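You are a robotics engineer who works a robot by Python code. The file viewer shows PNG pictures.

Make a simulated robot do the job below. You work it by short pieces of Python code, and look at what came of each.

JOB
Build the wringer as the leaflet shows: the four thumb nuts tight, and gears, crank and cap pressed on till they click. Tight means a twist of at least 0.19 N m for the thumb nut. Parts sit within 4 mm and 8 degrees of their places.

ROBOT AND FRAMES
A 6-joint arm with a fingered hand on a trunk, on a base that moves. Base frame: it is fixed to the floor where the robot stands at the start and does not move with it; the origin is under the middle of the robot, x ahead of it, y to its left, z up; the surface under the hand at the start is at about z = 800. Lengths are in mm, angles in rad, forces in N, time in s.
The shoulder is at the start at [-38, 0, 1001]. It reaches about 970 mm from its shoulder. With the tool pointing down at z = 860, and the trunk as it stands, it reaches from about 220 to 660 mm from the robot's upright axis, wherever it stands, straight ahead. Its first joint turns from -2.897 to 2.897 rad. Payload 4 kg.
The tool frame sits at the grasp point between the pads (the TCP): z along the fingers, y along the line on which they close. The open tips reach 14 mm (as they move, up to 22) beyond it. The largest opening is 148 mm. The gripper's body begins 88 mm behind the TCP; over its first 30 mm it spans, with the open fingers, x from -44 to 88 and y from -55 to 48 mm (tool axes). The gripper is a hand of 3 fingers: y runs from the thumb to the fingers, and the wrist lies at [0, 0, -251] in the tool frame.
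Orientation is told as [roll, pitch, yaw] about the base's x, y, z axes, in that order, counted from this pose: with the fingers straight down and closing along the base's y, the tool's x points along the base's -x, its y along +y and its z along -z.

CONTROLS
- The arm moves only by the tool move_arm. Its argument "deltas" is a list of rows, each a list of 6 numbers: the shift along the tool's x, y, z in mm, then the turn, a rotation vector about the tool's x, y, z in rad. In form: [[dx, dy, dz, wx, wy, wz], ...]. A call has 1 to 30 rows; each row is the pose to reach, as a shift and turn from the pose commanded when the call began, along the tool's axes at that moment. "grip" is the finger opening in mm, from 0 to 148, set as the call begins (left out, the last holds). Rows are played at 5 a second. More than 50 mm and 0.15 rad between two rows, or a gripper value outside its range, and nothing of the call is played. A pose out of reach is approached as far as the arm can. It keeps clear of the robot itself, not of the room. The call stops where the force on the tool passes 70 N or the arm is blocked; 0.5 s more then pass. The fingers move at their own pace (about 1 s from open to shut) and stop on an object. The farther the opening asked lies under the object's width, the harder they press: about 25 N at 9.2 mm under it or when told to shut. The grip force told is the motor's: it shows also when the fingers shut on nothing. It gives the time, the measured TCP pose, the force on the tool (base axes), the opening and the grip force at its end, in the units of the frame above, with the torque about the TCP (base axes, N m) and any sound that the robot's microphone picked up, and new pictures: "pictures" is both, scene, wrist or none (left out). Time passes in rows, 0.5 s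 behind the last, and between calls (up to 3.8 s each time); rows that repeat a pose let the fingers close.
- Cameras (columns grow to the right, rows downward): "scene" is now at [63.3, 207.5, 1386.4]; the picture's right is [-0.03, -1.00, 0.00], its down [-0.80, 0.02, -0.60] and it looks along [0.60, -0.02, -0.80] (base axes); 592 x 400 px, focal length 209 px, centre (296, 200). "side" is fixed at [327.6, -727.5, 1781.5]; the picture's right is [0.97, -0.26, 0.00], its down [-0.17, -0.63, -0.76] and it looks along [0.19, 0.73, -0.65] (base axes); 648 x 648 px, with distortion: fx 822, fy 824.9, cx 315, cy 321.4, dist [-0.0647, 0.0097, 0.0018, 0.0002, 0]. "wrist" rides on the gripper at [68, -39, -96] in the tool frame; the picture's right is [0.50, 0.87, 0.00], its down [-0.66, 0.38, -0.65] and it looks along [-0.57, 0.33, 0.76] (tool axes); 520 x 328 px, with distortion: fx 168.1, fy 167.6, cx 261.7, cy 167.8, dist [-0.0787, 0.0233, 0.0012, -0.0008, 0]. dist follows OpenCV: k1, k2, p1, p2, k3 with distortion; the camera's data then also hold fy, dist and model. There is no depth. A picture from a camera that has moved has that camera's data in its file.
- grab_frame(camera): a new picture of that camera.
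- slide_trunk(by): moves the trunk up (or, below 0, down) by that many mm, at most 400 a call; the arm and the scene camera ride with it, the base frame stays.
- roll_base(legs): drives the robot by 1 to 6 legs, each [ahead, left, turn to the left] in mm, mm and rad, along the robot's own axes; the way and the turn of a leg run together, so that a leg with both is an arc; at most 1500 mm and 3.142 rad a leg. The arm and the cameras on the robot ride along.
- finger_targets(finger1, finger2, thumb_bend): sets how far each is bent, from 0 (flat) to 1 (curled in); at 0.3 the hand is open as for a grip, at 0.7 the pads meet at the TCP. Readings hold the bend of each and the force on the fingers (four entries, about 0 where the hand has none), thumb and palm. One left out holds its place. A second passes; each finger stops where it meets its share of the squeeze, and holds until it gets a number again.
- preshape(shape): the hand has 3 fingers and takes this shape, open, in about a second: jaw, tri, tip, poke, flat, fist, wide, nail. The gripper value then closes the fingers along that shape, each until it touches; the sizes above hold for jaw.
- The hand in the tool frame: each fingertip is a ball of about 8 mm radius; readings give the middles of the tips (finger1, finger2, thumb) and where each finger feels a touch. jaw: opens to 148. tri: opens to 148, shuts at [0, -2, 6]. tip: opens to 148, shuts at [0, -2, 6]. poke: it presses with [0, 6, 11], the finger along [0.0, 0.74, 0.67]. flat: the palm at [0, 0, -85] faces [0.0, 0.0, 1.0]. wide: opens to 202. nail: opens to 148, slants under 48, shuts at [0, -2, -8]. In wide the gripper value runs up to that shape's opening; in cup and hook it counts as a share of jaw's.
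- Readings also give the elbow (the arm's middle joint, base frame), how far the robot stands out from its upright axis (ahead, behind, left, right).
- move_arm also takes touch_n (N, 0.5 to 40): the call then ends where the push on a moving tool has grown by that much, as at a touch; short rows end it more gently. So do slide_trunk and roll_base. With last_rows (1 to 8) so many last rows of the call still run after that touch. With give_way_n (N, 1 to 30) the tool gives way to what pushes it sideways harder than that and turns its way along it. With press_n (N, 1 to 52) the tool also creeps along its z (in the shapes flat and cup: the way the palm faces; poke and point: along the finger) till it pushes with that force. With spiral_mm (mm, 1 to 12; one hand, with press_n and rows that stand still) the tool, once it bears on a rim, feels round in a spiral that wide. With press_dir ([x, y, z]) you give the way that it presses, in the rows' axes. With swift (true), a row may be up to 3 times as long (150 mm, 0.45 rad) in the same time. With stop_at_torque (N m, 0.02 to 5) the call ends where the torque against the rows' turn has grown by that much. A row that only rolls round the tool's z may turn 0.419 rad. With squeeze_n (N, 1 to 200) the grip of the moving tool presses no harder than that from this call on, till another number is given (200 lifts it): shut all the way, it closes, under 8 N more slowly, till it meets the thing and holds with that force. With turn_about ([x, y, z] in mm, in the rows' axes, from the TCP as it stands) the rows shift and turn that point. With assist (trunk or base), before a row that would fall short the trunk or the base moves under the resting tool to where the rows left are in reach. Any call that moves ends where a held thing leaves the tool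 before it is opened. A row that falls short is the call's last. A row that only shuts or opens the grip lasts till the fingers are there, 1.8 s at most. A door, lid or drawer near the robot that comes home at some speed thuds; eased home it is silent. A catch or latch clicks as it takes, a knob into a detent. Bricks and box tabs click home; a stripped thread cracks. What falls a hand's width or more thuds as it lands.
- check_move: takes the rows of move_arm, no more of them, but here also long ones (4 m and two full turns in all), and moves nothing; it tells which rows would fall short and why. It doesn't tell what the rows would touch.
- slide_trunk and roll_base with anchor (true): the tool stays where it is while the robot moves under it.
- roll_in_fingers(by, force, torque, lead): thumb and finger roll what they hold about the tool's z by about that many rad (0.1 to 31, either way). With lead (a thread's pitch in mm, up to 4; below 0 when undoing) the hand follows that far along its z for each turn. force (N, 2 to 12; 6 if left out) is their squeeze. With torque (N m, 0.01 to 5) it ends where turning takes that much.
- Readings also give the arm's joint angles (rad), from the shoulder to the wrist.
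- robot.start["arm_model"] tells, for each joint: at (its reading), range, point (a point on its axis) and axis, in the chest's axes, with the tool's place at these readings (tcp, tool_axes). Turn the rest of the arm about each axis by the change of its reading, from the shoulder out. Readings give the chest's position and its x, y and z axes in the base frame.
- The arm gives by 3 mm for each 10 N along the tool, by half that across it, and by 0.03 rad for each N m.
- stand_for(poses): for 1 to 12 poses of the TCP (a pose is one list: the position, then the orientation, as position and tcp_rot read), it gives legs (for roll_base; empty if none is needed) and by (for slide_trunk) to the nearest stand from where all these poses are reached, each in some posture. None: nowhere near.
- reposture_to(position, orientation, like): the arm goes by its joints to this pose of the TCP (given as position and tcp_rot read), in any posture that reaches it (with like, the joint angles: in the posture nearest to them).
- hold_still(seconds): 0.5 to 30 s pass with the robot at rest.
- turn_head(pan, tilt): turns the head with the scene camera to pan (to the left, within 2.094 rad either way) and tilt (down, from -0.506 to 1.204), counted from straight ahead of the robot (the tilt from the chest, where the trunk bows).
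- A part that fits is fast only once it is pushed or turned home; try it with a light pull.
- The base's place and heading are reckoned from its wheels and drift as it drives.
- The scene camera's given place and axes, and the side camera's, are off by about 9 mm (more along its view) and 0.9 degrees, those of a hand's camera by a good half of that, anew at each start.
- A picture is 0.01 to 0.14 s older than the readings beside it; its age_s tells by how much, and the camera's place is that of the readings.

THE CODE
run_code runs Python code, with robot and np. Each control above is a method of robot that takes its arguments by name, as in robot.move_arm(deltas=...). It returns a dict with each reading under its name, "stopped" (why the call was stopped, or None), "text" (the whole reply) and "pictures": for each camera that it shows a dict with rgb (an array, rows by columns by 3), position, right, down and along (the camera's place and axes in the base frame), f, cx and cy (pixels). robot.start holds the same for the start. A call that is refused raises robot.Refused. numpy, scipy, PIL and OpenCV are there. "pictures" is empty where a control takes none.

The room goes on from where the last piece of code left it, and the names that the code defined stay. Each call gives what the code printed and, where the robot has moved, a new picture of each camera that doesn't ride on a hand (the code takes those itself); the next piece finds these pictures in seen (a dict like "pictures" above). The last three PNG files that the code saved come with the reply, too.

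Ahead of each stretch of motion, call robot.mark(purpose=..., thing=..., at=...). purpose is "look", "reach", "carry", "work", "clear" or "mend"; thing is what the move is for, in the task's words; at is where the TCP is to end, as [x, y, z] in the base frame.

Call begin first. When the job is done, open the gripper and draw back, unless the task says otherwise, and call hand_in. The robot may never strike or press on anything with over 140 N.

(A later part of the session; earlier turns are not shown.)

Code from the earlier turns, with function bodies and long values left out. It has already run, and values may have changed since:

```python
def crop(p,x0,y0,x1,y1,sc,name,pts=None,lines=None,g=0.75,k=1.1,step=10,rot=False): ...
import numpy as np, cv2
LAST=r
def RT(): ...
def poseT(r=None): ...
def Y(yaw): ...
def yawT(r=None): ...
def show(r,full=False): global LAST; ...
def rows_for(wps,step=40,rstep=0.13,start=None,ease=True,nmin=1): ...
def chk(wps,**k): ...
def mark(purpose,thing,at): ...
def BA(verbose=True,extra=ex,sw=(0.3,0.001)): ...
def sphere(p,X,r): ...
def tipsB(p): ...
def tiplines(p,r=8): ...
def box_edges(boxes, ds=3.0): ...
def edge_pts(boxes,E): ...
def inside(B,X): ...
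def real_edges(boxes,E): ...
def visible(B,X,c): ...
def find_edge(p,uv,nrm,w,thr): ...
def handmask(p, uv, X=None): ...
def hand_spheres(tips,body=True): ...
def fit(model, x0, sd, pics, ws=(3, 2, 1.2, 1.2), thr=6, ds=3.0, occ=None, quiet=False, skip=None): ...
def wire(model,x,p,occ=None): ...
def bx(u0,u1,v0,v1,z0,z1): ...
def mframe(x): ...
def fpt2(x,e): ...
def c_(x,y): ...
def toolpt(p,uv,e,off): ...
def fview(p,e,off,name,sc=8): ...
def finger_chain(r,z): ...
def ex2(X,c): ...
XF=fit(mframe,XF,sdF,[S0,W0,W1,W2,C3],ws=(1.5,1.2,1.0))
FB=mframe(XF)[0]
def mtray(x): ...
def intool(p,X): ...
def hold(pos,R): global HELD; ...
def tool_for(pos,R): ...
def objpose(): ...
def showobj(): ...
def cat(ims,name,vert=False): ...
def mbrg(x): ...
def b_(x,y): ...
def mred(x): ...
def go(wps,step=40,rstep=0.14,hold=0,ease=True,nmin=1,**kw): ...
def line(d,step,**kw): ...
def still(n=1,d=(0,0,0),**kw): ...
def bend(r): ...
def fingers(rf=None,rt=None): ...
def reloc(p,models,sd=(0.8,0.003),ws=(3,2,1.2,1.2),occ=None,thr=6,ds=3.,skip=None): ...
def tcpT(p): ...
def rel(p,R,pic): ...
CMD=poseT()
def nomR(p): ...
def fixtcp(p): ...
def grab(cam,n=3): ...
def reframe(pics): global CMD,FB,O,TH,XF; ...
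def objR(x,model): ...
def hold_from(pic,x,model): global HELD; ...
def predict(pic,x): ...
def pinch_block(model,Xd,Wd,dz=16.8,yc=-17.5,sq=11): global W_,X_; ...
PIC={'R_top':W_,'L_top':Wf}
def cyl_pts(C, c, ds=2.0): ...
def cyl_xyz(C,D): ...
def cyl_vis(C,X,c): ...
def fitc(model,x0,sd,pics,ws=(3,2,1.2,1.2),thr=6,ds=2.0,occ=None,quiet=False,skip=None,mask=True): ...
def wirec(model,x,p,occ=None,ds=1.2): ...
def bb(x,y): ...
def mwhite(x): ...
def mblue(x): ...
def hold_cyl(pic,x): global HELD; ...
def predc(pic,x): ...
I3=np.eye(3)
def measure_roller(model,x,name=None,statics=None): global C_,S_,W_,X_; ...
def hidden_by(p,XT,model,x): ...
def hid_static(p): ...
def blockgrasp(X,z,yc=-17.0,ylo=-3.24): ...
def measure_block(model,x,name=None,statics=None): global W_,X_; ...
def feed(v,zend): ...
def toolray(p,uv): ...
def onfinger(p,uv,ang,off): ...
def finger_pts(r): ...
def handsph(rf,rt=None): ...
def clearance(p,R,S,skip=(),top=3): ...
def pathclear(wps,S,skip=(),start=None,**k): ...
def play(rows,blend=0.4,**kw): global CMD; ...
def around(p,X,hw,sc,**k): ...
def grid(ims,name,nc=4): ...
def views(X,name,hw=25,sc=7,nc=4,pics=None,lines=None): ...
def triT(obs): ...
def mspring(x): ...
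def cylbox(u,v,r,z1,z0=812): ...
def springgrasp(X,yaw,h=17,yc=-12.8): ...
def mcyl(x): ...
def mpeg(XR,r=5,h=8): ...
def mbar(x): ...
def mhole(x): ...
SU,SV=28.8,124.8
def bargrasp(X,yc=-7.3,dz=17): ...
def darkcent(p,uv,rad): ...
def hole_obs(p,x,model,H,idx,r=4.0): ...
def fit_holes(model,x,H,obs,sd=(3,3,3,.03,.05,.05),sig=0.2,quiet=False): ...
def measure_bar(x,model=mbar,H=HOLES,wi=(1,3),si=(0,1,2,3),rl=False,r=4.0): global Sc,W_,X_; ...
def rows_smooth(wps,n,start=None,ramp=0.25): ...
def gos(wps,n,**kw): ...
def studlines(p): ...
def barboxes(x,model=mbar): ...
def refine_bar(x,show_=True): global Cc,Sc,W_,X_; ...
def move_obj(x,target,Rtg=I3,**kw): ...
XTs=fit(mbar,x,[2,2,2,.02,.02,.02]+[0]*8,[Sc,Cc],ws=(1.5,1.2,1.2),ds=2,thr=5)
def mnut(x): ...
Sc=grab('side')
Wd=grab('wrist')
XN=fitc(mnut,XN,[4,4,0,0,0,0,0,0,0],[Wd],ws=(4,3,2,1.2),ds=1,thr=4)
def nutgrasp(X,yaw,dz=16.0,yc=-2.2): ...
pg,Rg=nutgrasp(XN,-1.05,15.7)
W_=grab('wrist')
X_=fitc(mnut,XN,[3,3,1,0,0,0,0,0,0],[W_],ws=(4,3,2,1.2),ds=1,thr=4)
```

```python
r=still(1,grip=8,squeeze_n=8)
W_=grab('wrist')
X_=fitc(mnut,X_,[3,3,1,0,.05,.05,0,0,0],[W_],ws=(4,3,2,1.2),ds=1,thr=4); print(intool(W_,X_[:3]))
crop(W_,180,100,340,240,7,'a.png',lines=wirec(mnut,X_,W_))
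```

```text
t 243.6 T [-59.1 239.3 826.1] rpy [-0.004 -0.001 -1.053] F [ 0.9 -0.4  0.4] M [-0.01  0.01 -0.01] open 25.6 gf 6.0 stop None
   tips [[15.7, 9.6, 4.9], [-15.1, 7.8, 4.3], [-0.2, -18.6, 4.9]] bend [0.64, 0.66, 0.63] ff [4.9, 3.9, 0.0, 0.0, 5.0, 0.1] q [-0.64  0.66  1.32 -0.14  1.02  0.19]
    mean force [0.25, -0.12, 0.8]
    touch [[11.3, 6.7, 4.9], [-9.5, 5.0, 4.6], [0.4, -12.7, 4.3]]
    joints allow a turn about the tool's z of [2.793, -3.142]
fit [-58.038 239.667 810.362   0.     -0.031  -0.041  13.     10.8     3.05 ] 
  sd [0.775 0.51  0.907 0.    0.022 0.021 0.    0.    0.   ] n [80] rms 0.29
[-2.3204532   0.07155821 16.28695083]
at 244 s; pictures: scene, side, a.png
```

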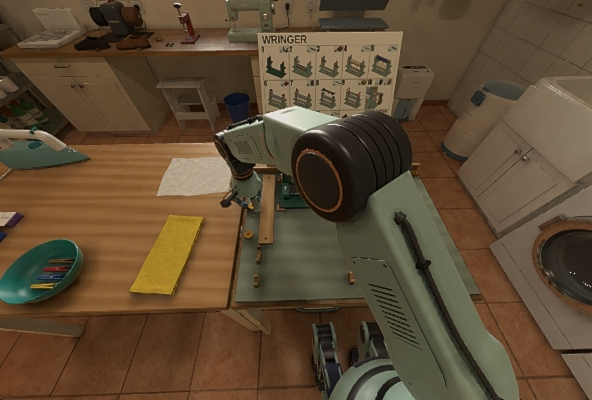

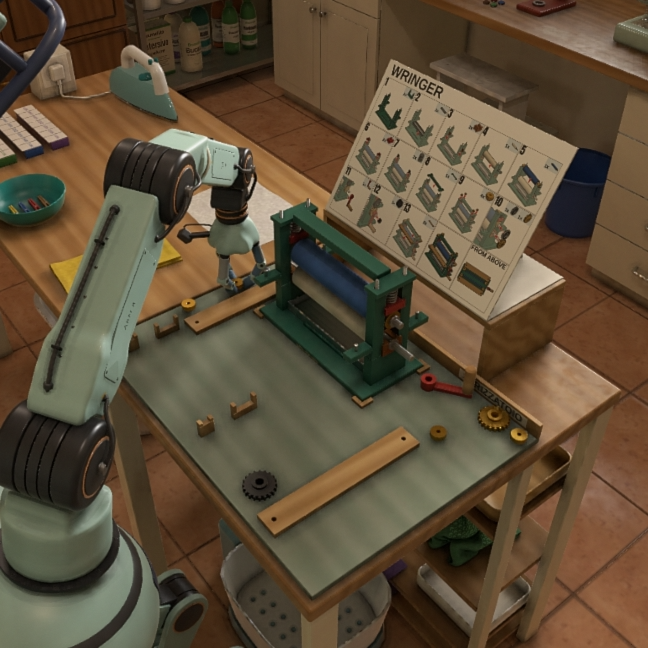

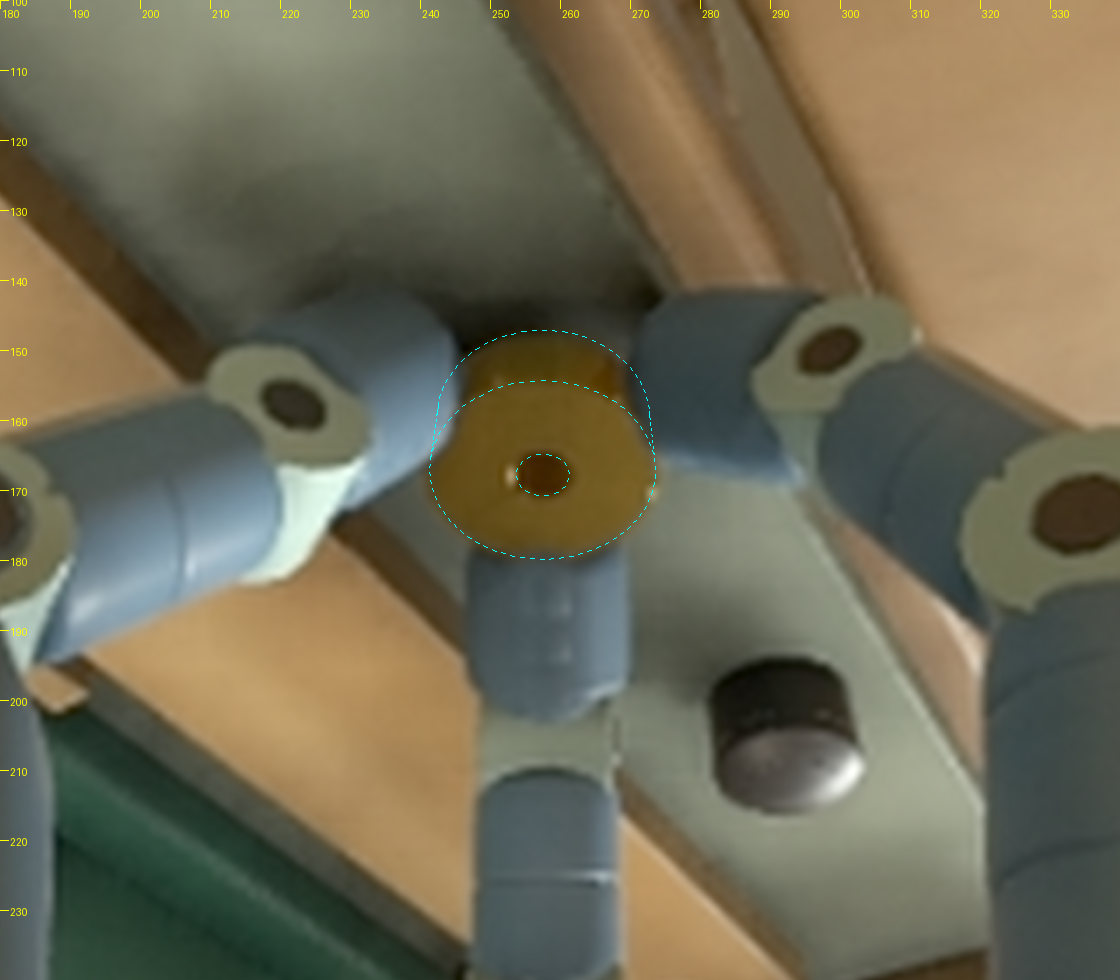

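```python
def nut_in_tool(p,ztop,uv0=(257.5,167.5)):
    c=darkcent(p,uv0,5.2); o,d=toolray(p,c); X=o+d*(ztop-o[2])/d[2]; return c,X
print(nut_in_tool(W_,4.1))
mark('carry','thumb nut',[SU,SV,1046])
r=line([0,0,24],8)
W_=grab('wrist'); c,Xt=nut_in_tool(W_,4.1); print(c,Xt)
if r['grip_force']>4 and np.linalg.norm(c-[257.5,167.8])<1.5:
    Rt=Y(-2.09); HELD=(Xt+[0,0,10.8],Rt.T@I3)
    pt,Rt=tool_for([SU,SV,1044],I3)
    p0,R_0=CMD
    wps=[(np.array([-58,236,930.]),Y(-1.2)),(np.array([-35,215,1045.]),Y(-1.6)),(np.array([10,160,1082.]),Y(-2.0)),(pt+[-1,3,15],Rt),(pt,Rt)]
    print(pathclear(wps,np.vstack([handsph(19),[[0,0,9,13]]]),step=34))
    r=go(wps,step=34)
    W_=grab('wrist'); print(nut_in_tool(W_,4.1))
    crop(W_,0,0,520,328,2.7,'a.png',step=20,lines=wire(mbar,XTs,W_)+studlines(W_))
```

```text
(array([257.55961624, 167.70973292]), array([-0.58676744, -0.82263355,  4.1       ]))
t 244.8 T [-58.5 241.2 850.5] rpy [-0.004 -0.001 -1.053] F [-0.2 -0.4 -1. ] M [ 0.02 -0.01  0.  ] open 26.3 gf 5.3 stop None
   tips [[16.9, 9.8, 4.6], [-15.5, 9.0, 3.8], [-0.2, -18.6, 4.9]] bend [0.64, 0.66, 0.63] ff [4.1, 3.2, 0.1, 0.1, 4.5, 0.0] q [-0.64  0.63  1.3  -0.14  1.06  0.19]
    touch [[11.3, 6.7, 5.1], [-10.0, 4.6, 4.4], [0.9, -13.0, 4.7]]
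    joints allow a turn about the tool's z of [2.793, -3.142]
[257.68301218 167.59176917] [-0.42986245 -0.79714098  4.1       ]
(12, [(2.9, 'stud11', [30.0, 125.0, 1059.0]), (15.8, 'stud11', [29.0, 127.0, 1072.0]), (21.5, 'n2', [-59.0, 240.0, 867.0])], (2.9, 'stud11', [30.0, 125.0, 1059.0]))
t 247.7 T [  29.4  126.2 1059.6] rpy [ 0.003  0.004 -2.081] F [ 0.  -0.4 -0.9] M [ 0.02 -0.02  0.  ] open 24.5 gf 5.4 stop None
   tips [[17.2, 9.3, 5.8], [-15.1, 8.1, 3.9], [-0.2, -18.6, 4.9]] bend [0.64, 0.66, 0.63] ff [4.0, 3.3, 0.0, 0.0, 4.8, 0.1] q [-0.43  0.6   0.7  -0.08  1.66  0.93]
    touch [[12.2, 6.8, 5.8], [-10.4, 5.5, 5.5], [0.8, -12.6, 5.1]]
    joints allow a turn about the tool's z of [1.92, -3.84]
(array([257.70022685, 166.76604502]), array([ 0.33272448, -1.20341267,  4.1       ]))
at 248 s; pictures: scene, side, a.png
```

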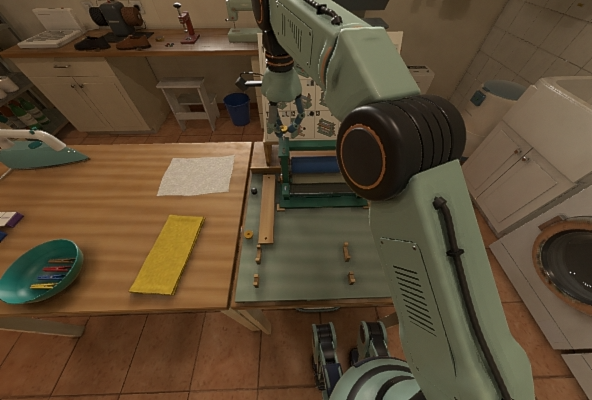

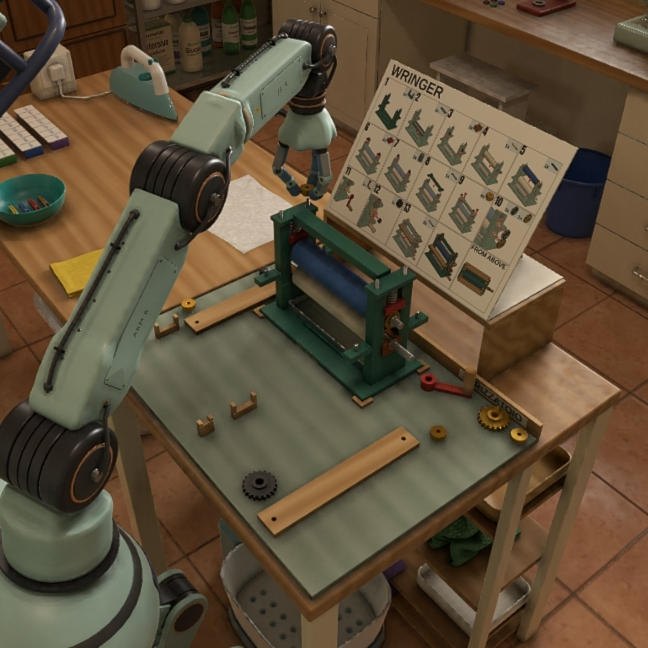

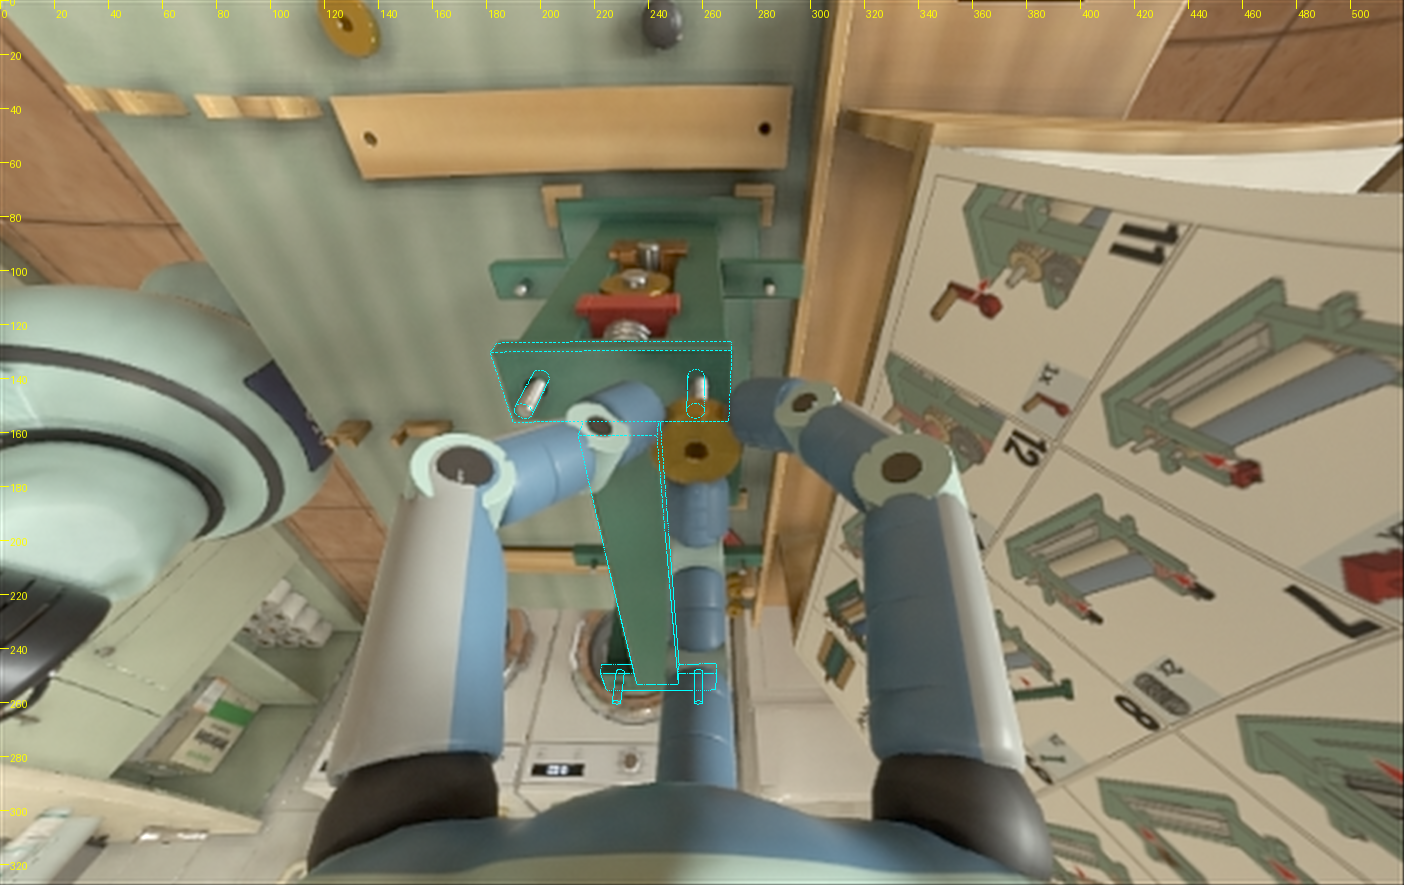

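```python
OCC=np.vstack([np.array(FB),[np.r_[b[:3]+1.6,b[3:]-1.6] for b in barboxes(XTs)]])
def look_top():
    global W_,Sc
    W_=grab('wrist'); Sc=grab('side')
    reloc(W_,[mframe(XF),mbar(XTs)],ws=(3,2,1.2,1.2),skip=hid_static(W_),occ=OCC)
    reloc(Sc,[mframe(XF),mbar(XTs)],ws=(1.5,1.2),skip=hid_static(Sc),occ=OCC)
look_top(); PIC['nut1_hover']=W_
for q in(1,-1):
    x=fitc(mcyl,[q*SU,SV,1019,0,0,0,2.9,14.5],[1,1,0,0,0,0,0,0],[W_],ws=(2,1.5,1.2),ds=.7,thr=4,mask=False)
X_=predict(W_,X_); print(X_[:6].round(2))
Xn=fitc(mnut,X_,[1,1,1.5,0,.04,.04,0,0,0],[W_,Sc],ws=(2,1.5,1.2),ds=1,thr=4); print(intool(W_,Xn[:3]))
crop(W_,170,115,310,200,10,'a.png',lines=wirec(mnut,Xn,W_)+wire(mbar,XTs,W_)+studlines(W_))
crop(Sc,270,160,345,230,14,'b.png',lines=wirec(mnut,Xn,Sc)+studlines(Sc))
```

```text
reloc n 662 rms 0.33 dTCP [ 0.21 -0.48 -0.16] drot [0.0035 0.0079 0.    ]
reloc n 1399 rms 0.3 dTCP [ 0.56  0.33 -0.27] drot [-0.0001  0.     -0.0006]
fit [  29.784  126.006 1019.       0.       0.       0.       2.9     14.5  ] 
  sd [0.16 0.29 0.   0.   0.   0.   0.   0.  ] n [61] rms 0.27
fit [ -28.368  125.305 1019.       0.       0.       0.       2.9     14.5  ] 
  sd [0.147 0.175 0.    0.    0.    0.    0.    0.   ] n [81] rms 0.31
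[  29.14  124.59 1043.65    0.01    0.      0.  ]
fit [  28.988  126.399 1045.596    0.007   -0.024    0.027   13.      10.8      3.05 ] 
  sd [0.174 0.2   0.176 0.    0.011 0.015 0.    0.    0.   ] n [83, 64] rms 0.34
[ 1.07470924 -1.82334792 12.96064181]
at 248 s; pictures: a.png, b.png
```

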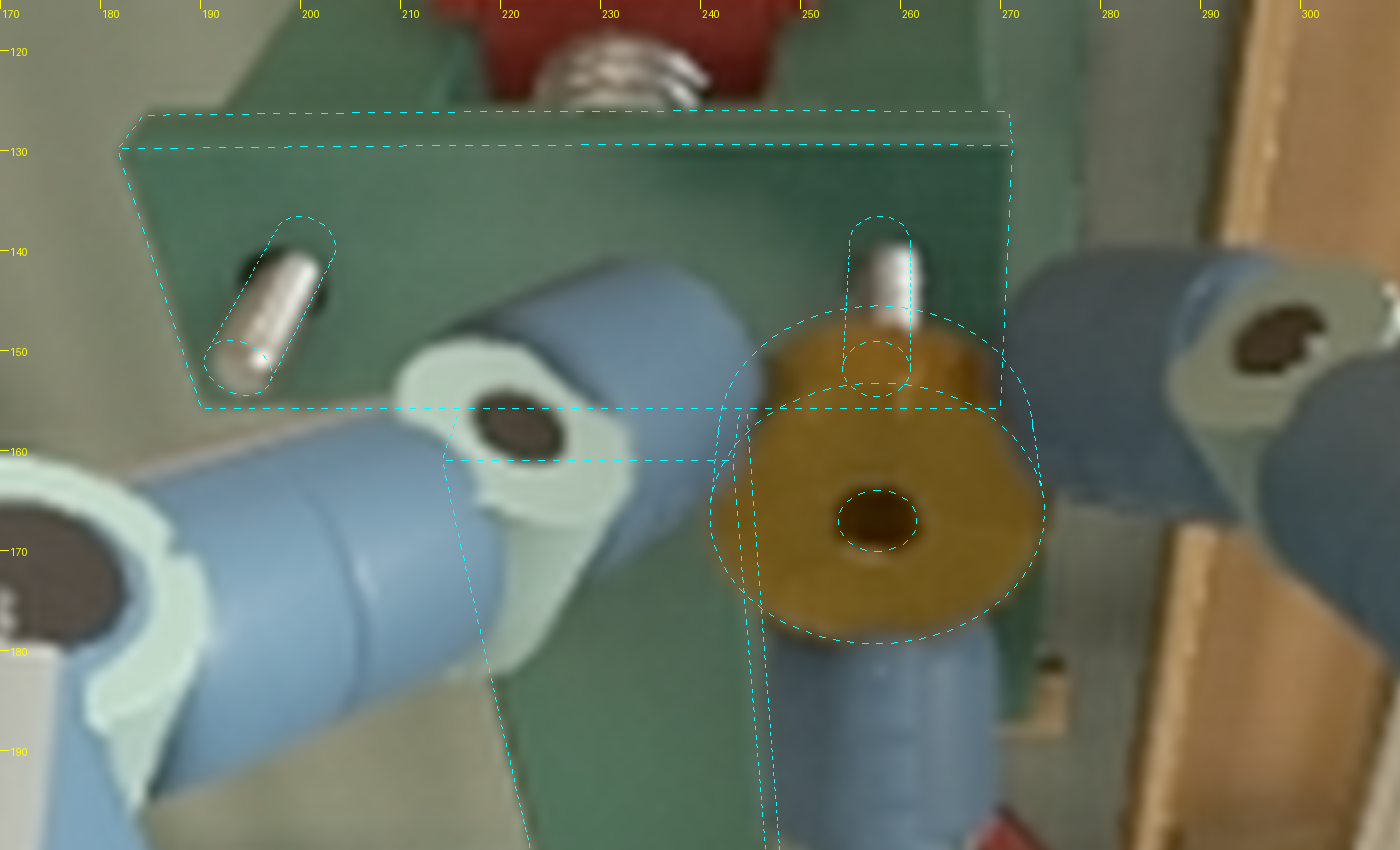

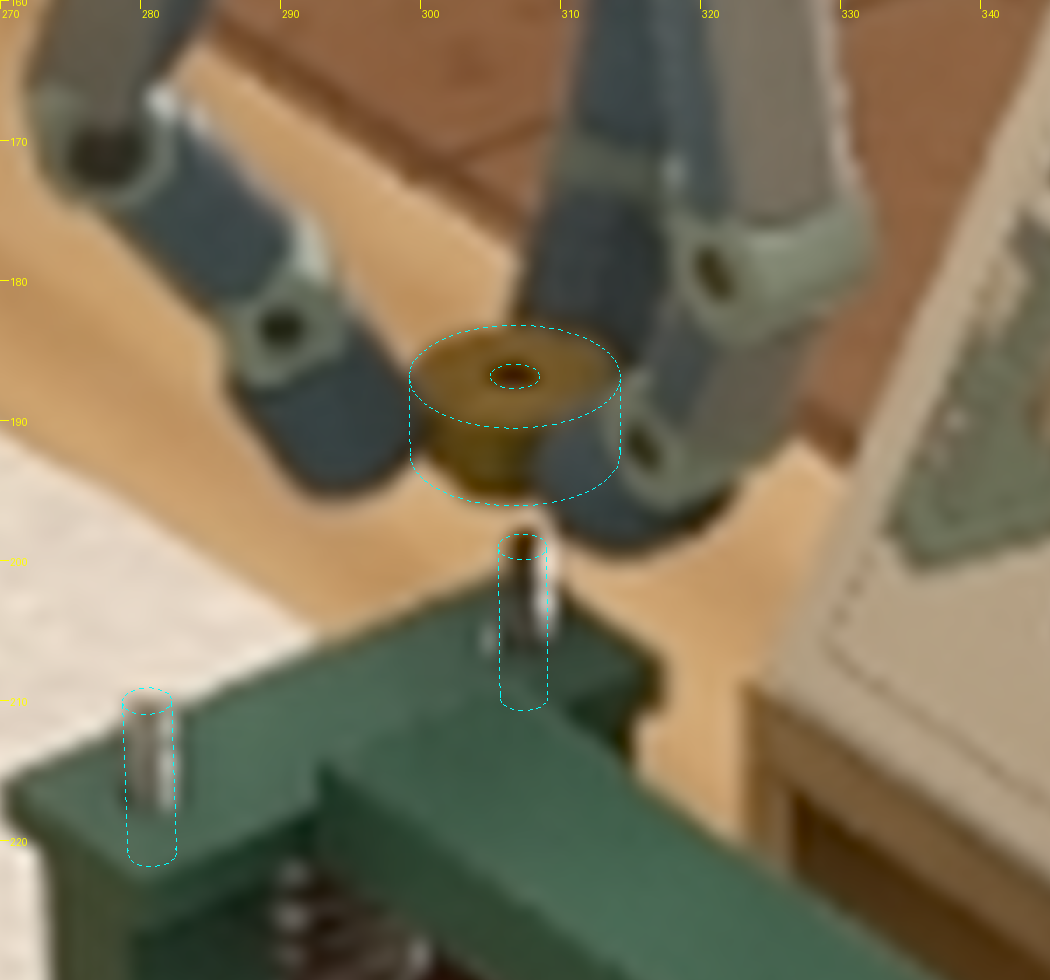

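```python
r=play([np.r_[CMD[1].T@np.array([0.25,-0.3,-d]),0,0,0] for d in [3,6,8,9.2,10.4,11.6,12.8,14,15.2,16.4,17.6,18.8,20]],touch_n=2.5)
look_top(); print(nut_in_tool(W_,4.1))
Xn=fitc(mnut,predict(W_,Xn),[1,1,1.5,0,.04,.04,0,0,0],[W_,Sc],ws=(2,1.5,1.2),ds=1,thr=4); print(intool(W_,Xn[:3]))
crop(W_,170,115,310,200,10,'a.png',lines=wirec(mnut,Xn,W_)+wire(mbar,XTs,W_)+studlines(W_))
crop(Sc,270,160,345,230,14,'b.png',lines=wirec(mnut,Xn,Sc)+studlines(Sc))
```

```text
t 250.5 T [  30.   124.9 1039. ] rpy [ 0.001  0.005 -2.09 ] F [-0.1  0.2 -0.5] M [-0.01  0.02  0.04] open 25.3 gf 5.6 stop None
   tips [[16.0, 10.0, 5.3], [-16.2, 8.6, 4.6], [-0.2, -18.6, 4.9]] bend [0.64, 0.65, 0.63] ff [4.6, 3.6, 0.1, 0.0, 4.4, 0.0] q [-0.42  0.58  0.78 -0.08  1.59  0.94]
    touch [[11.1, 7.7, 4.8], [-11.2, 5.3, 4.3], [-0.3, -12.4, 5.0]]
    joints allow a turn about the tool's z of [1.92, -3.84]
reloc n 670 rms 0.4 dTCP [ 0.91 -2.06 -0.1 ] drot [ 0.0027  0.0087 -0.0001]
reloc n 1377 rms 0.31 dTCP [ 0.71  0.33 -0.49] drot [-0.0004  0.     -0.0006]
(array([257.5543062 , 167.63974328]), array([-0.52733259, -0.87797487,  4.1       ]))
fit [  29.386  125.088 1026.885   -0.001    0.01     0.008   13.      10.8      3.05 ] 
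  sd [0.179 0.208 0.185 0.    0.011 0.015 0.    0.    0.   ] n [85, 72] rms 0.34
[ 0.69794139 -1.64764952 12.92542571]
at 251 s; pictures: scene, side, a.png, b.png
```

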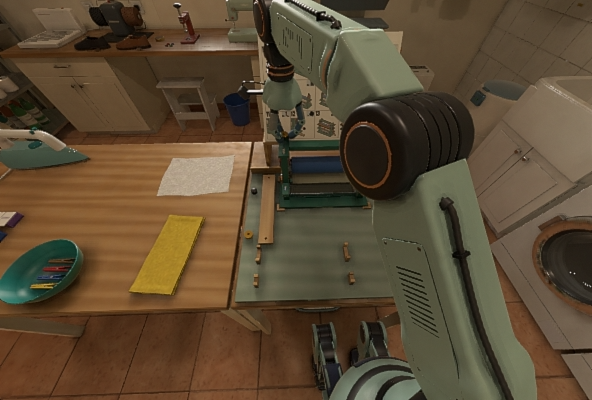

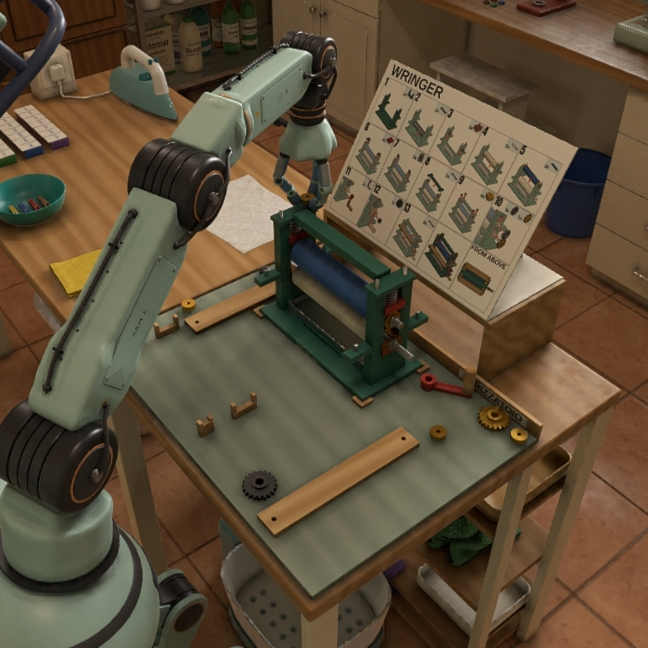

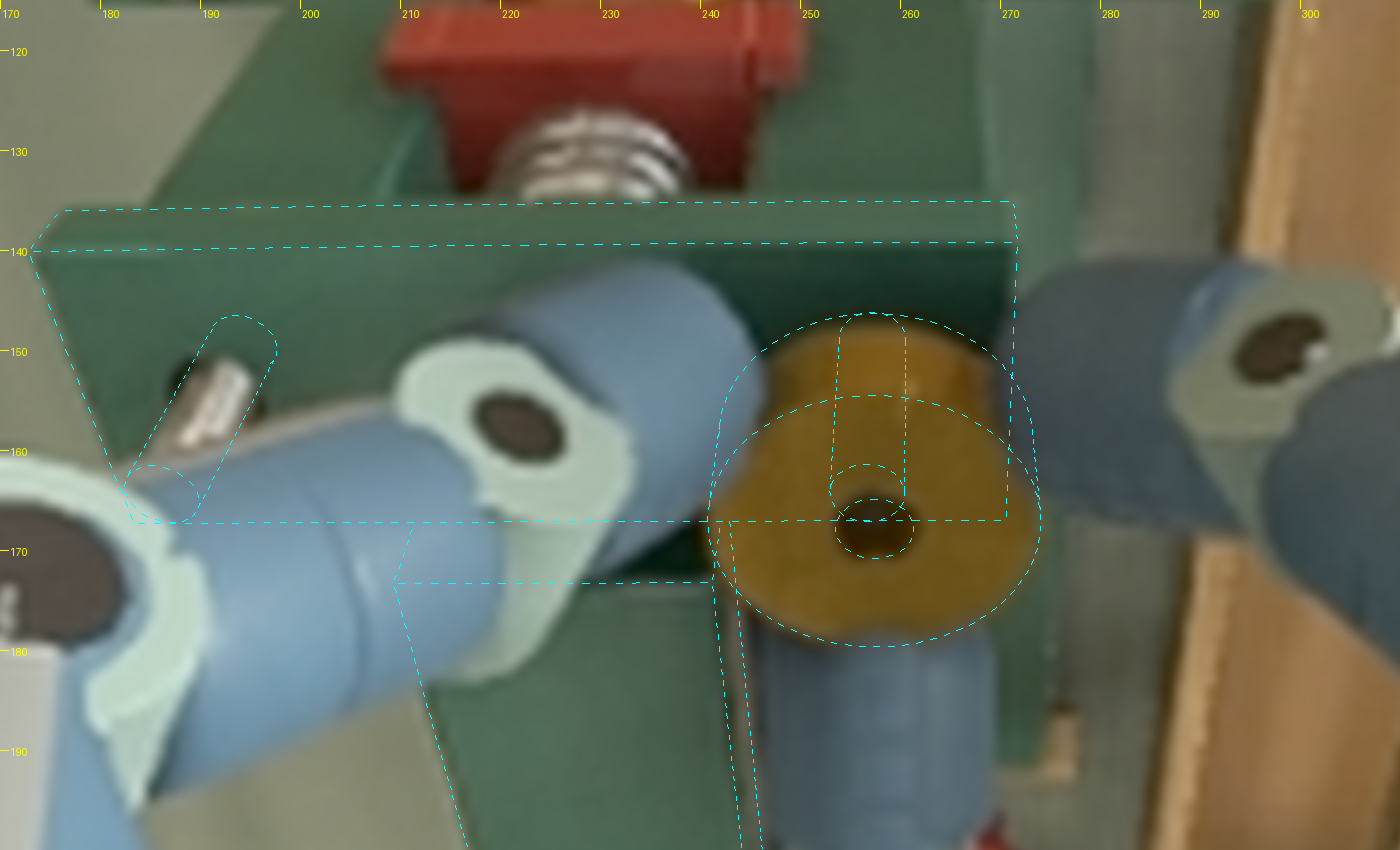

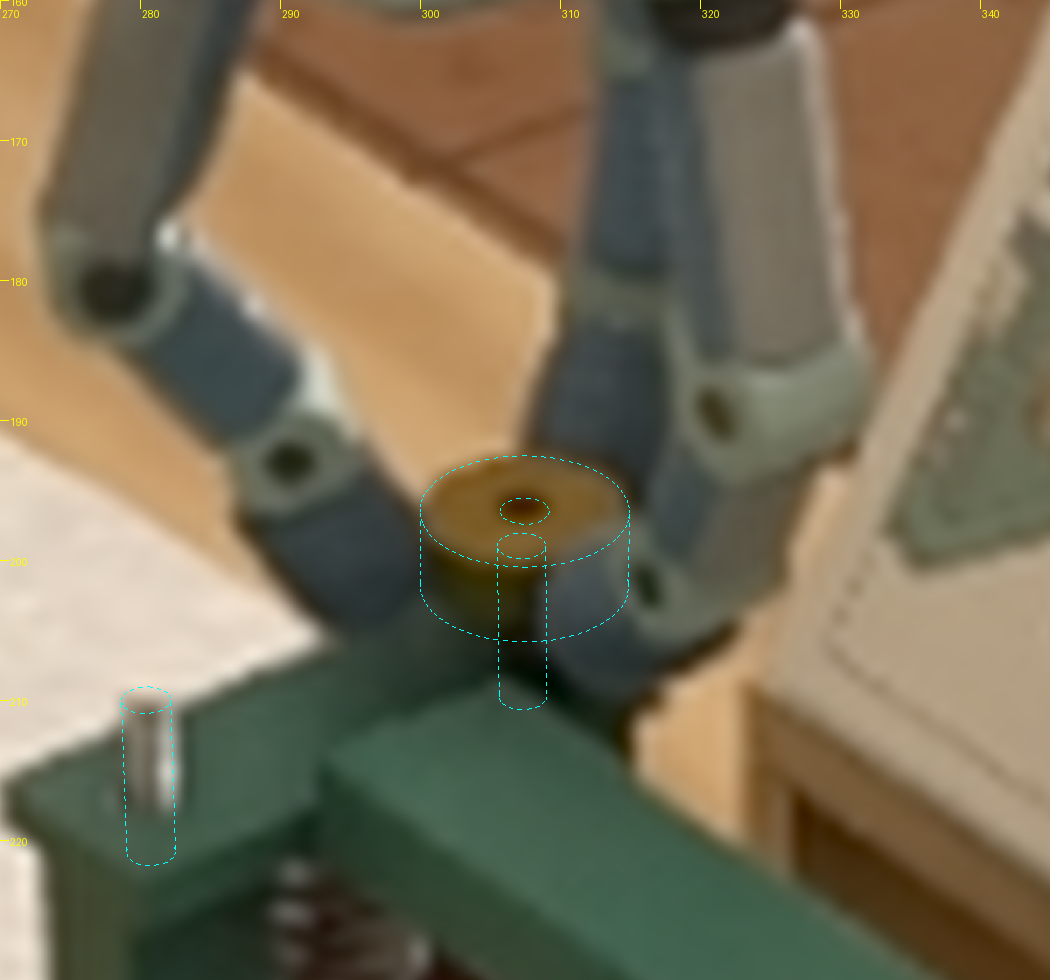

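```python
r=line([0,0,-8],1.0,touch_n=2.5)
look_top(); print(nut_in_tool(W_,4.1))
Xn=fitc(mnut,predict(W_,Xn),[1,1,1.5,0,.04,.04,0,0,0],[W_,Sc],ws=(2,1.5,1.2),ds=1,thr=4); print(intool(W_,Xn[:3]))
crop(W_,170,115,310,200,10,'a.png',lines=wirec(mnut,Xn,W_)+wire(mbar,XTs,W_)+studlines(W_))
```

```text
t 251.7 T [  29.9  124.8 1038.6] rpy [ 0.001  0.005 -2.09 ] F [ 0.3 -0.2  1.7] M [ 0.03  0.01 -0.05] open 24.9 gf 6.7 stop stopped in row 4: the force on the tool changed by as much as was asked; the commanded pose now lies on the row's line, as far along as the tool got
   tips [[16.4, 8.9, 4.5], [-14.7, 8.4, 4.6], [-0.2, -18.6, 4.9]] bend [0.64, 0.66, 0.63] ff [5.2, 4.0, 0.1, 0.0, 5.4, 0.1] q [-0.42  0.58  0.79 -0.08  1.59  0.94]
    touch [[10.8, 7.3, 5.4], [-9.4, 5.3, 3.4], [0.1, -13.3, 5.5]]
    joints allow a turn about the tool's z of [1.92, -3.84]
    stopped in row 4 the force on the tool changed by as much as was asked; the commanded pose now lies on the row's line, as far along as the tool got
reloc n 663 rms 0.38 dTCP [ 0.71 -2.08 -0.56] drot [0.0019 0.0055 0.0001]
reloc n 1381 rms 0.31 dTCP [ 0.61  0.24 -0.38] drot [-0.0003 -0.     -0.0005]
(array([257.56836732, 167.8426968 ]), array([-0.70526436, -0.7583659 ,  4.1       ]))
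fit [  29.112  124.282 1025.731   -0.001   -0.       0.022   13.      10.8      3.05 ] 
  sd [0.183 0.256 0.239 0.    0.011 0.017 0.    0.    0.   ] n [82, 68] rms 0.35
[ 0.09647889 -1.37121332 13.26892423]
at 252 s; pictures: scene, side, a.png
```

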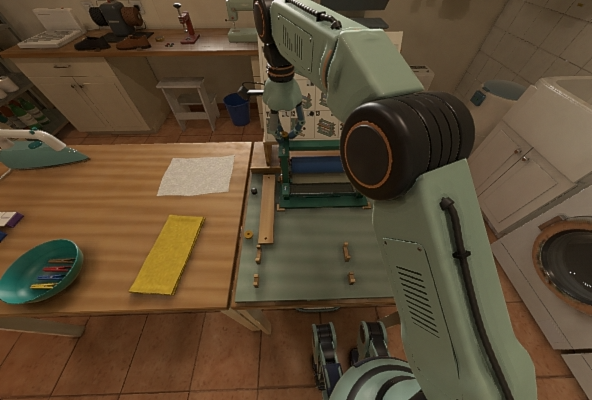

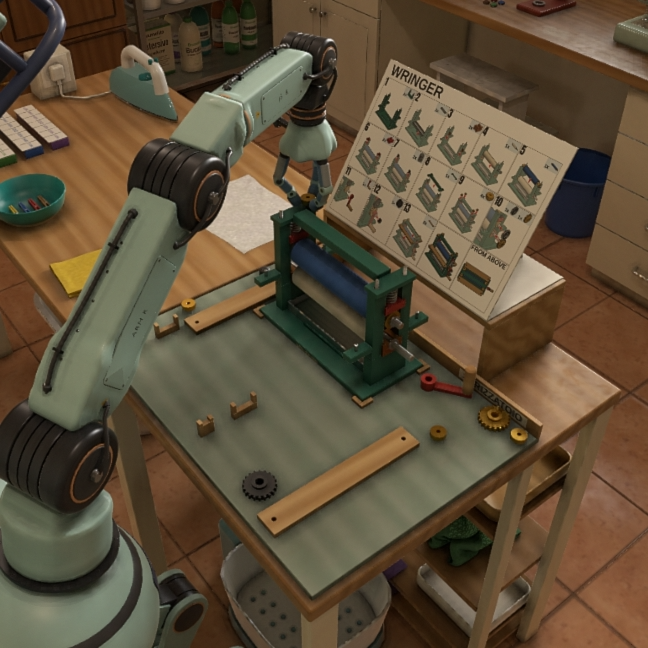

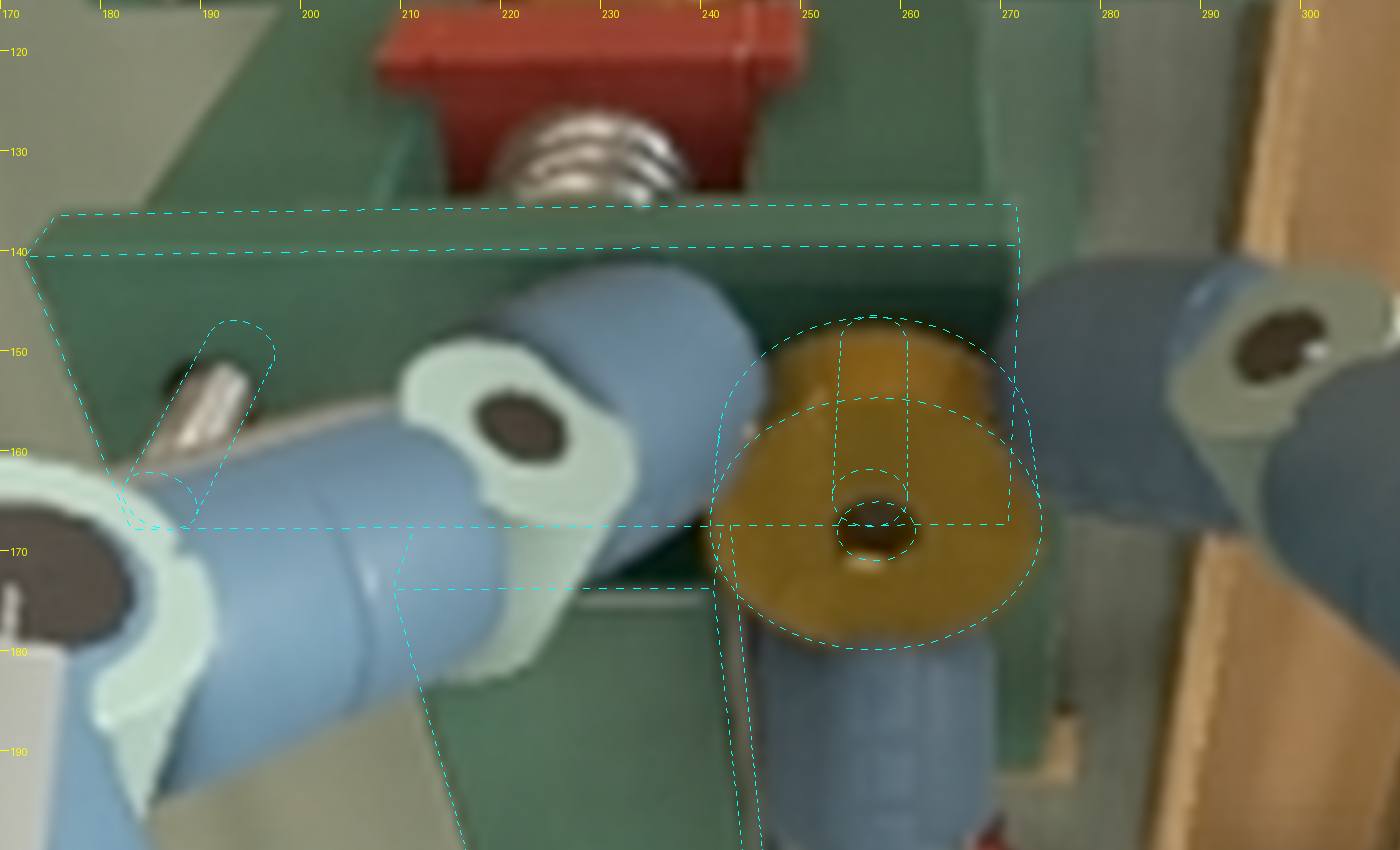

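```python
z_start=Xn[2]
mark('work','thumb nut',[SU,SV,1033])
r=show(robot.roll_in_fingers(by=6.28,force=6,torque=0.2,lead=1.0),full=True); CMD=poseT()
look_top()
Xn=fitc(mnut,[29.2,125.1,Xn[2]-1,0,0,0,13,10.8,3.05],[.5,.5,2.5,0,.02,.02,0,0,0],[W_,Sc],ws=(3,2,1.5,1.2),ds=1,thr=4); print(intool(W_,Xn[:3]))
crop(W_,170,115,310,200,10,'a.png',lines=wirec(mnut,Xn,W_)+wire(mbar,XTs,W_))
crop(Sc,270,160,345,230,14,'b.png',lines=wirec(mnut,Xn,Sc))
```

```text
t 279.8 T [  28.4  125.7 1039.5] rpy [-0.013  0.005  2.616] F [-0.4 -1.1 -0.3] M [-0.03  0.01  0.04] open 21.1 gf 4.3 stop the arm has no room for the strokes
   tips [[16.2, 9.0, 6.0], [-15.7, 9.6, 5.6], [0.3, -17.8, 6.2]] bend [0.64, 0.65, 0.64] ff [4.5, 3.8, 0.0, 0.1, 4.1, 0.1] q [-0.42  0.57  0.8  -0.08  1.57  2.52]
    touch [[12.2, 6.8, 6.2], [-10.1, 6.5, 6.1], [-0.2, -12.1, 5.7]]
    fingers rolled 2.321
    strokes 5
time: 279.8
position: [627.2, 466.3, 1039.5]
tcp_rot: [-0.013, 0.005, 3.011]
contact_force: [0.1, -1.2, -0.3]
moment: [-0.03, 0.0, 0.04]
opening: 21.1
grip_force: 4.3
shape: tip
bend: [0.64, 0.65, 0.64]
finger forces: [4.5, 3.8, 0.0, 0.1, 4.1, 0.1]
fingertips: [[16.2, 9.0, 6.0], [-15.7, 9.6, 5.6], [0.3, -17.8, 6.2]]
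touch: [[12.2, 6.8, 6.2], [-10.1, 6.5, 6.1], [-0.2, -12.1, 5.7]]
joint angles: [-0.424, 0.572, 0.0, 0.805, -0.077, 1.573, 2.52]
elbow: [389.5, 213.0, 1246.1]
trunk travel left (down, up): [-150.0, 167.0]
robot x, y, heading: [216.2, 33.4, 0.401]
stands out: [657.0, 316.0, 337.0, 260.0]
chest position: [152.9, 7.3, 1006.4]
chest axes: [[0.9015, 0.3859, -0.1961], [-0.3935, 0.9193, 0.0], [0.1802, 0.0771, 0.9806]]
head pan, tilt: [-0.03, 0.929]
fingers rolled: 2.321
strokes: 5
stopped: the arm has no room for the strokes
reloc n 846 rms 0.42 dTCP [-0.08  0.87 -0.85] drot [-0.0002  0.0004 -0.0059]
reloc n 1382 rms 0.34 dTCP [-0.53 -0.39  0.92] drot [-0.0018 -0.0018 -0.0011]
fit [  30.304  125.259 1026.032    0.      -0.012   -0.      13.      10.8      3.05 ] 
  sd [0.205 0.152 0.178 0.    0.013 0.01  0.    0.    0.   ] n [82, 75] rms 0.34
[ 0.99509186 -0.31765741 12.01886519]
at 280 s; pictures: scene, side, a.png, b.png
```

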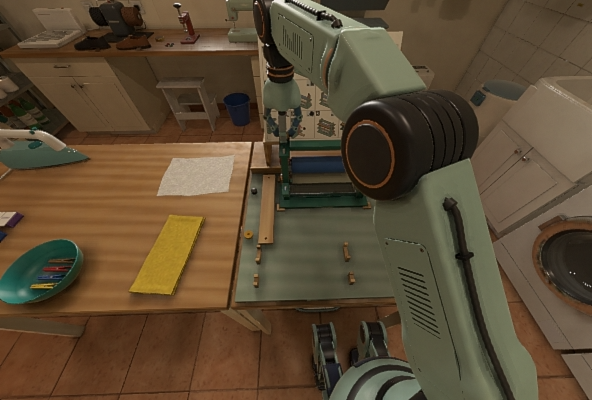

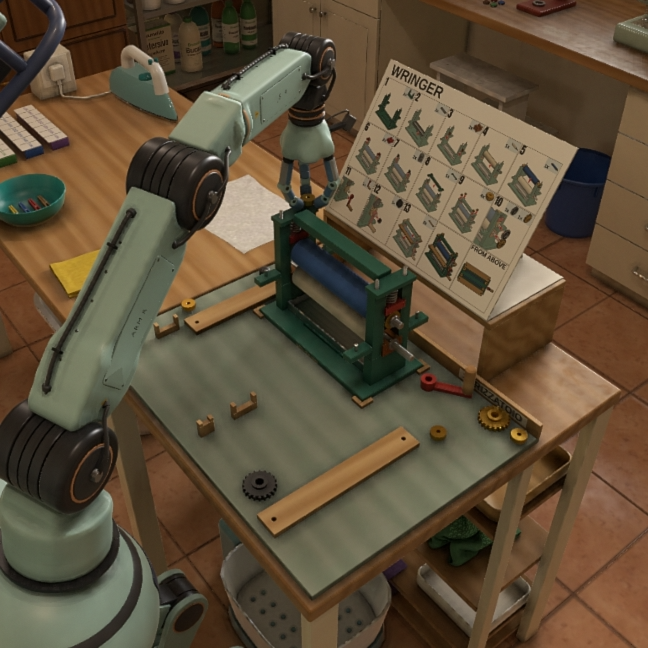

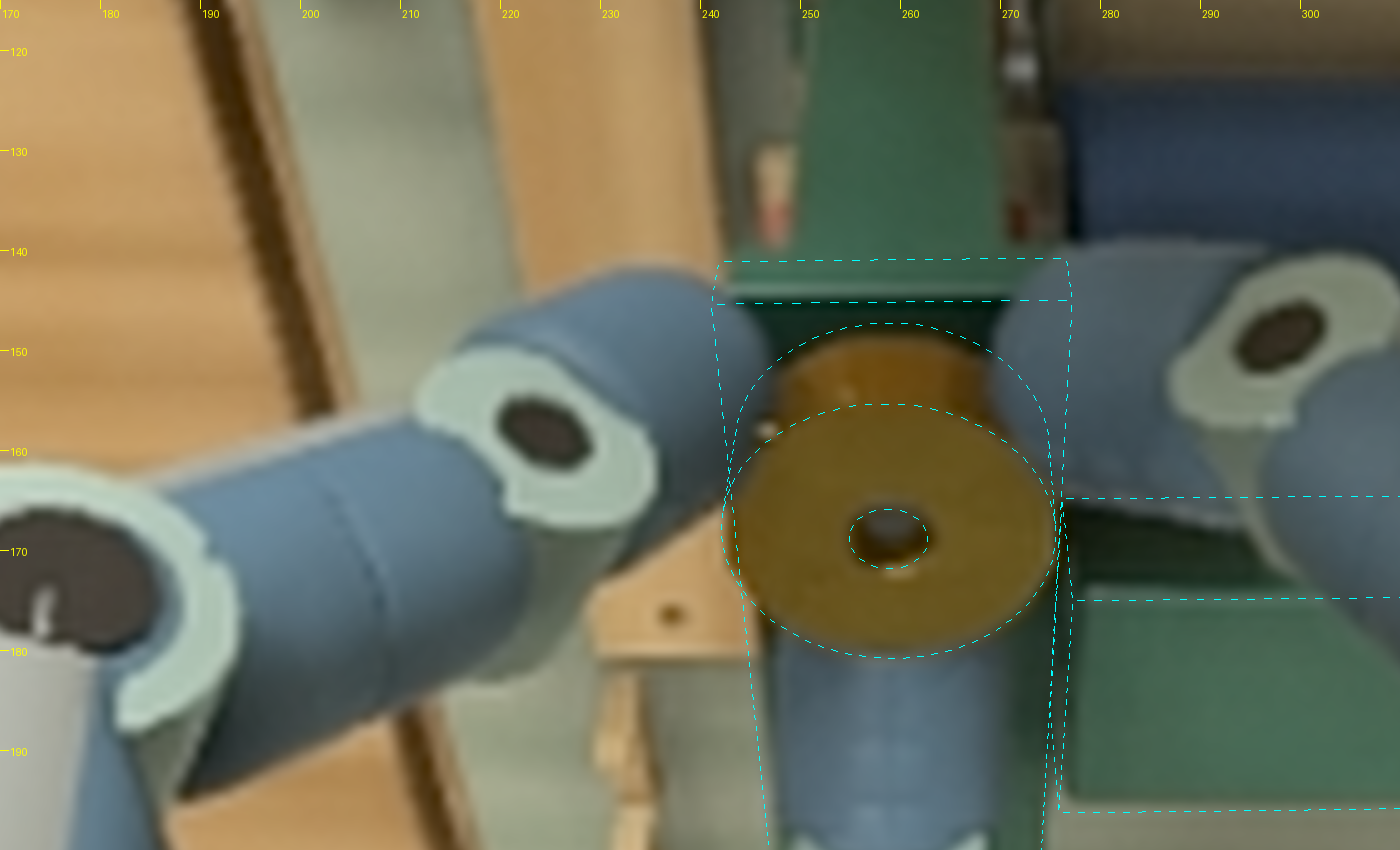

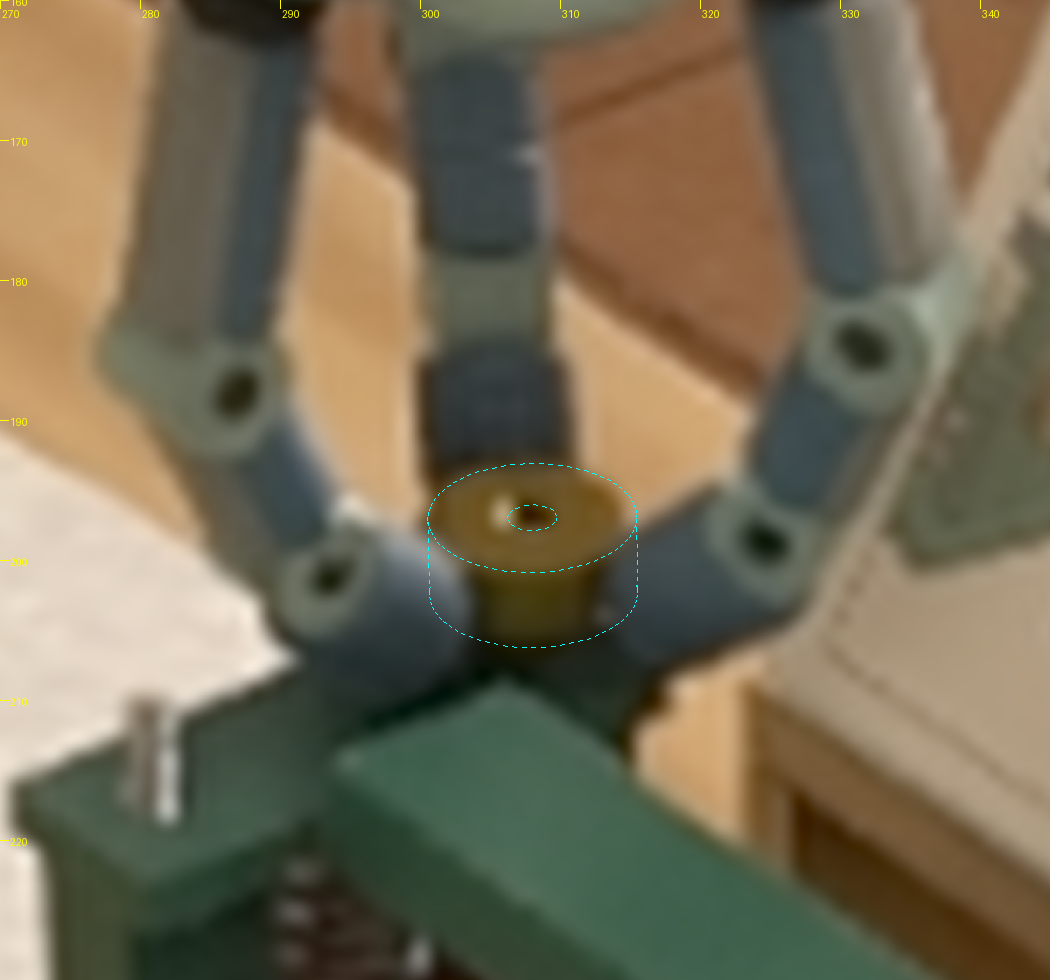

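```python
def J6(): return LAST['joint angles'][6]
def rollrows(a,pre=(0,0,0),step=0.41):
    n=int(np.ceil(abs(a)/step)); return [[*pre,0,0,a*(i+1)/n] for i in range(n)]
AX=np.array([29.3,125.2])
p,R=tcpT(W_); yaw=-3.67
r=go([rel([*AX,1052.5],Y(yaw),W_)],step=7,ease=False,nmin=2,grip=34)
print(robot.check_move(deltas=rollrows(-(J6()+2.75)))['text'])
```

```text
t 280.9 T [  29.   125.9 1052.9] rpy [-0.003  0.     2.618] F [-0.2  0.5  0.5] M [-0.04  0.01  0.  ] open 33.2 gf 0.1 stop None
   tips [[22.5, 12.3, 5.9], [-21.4, 12.8, 6.6], [-0.2, -25.2, 5.6]] bend [0.61, 0.61, 0.61] ff [0.1, 0.0, 0.1, 0.1, 0.0, 0.1] q [-0.43  0.6   0.72 -0.08  1.64  2.52]
    joints allow a turn about the tool's z of [0.349, -5.411]
every row is in reach
fingertips at the last pose, as now bent (base frame): [[626.0, 443.0, 1048.0], [607.0, 481.0, 1048.0], [651.0, 478.0, 1048.0]]
at 281 s; pictures: scene, side
```

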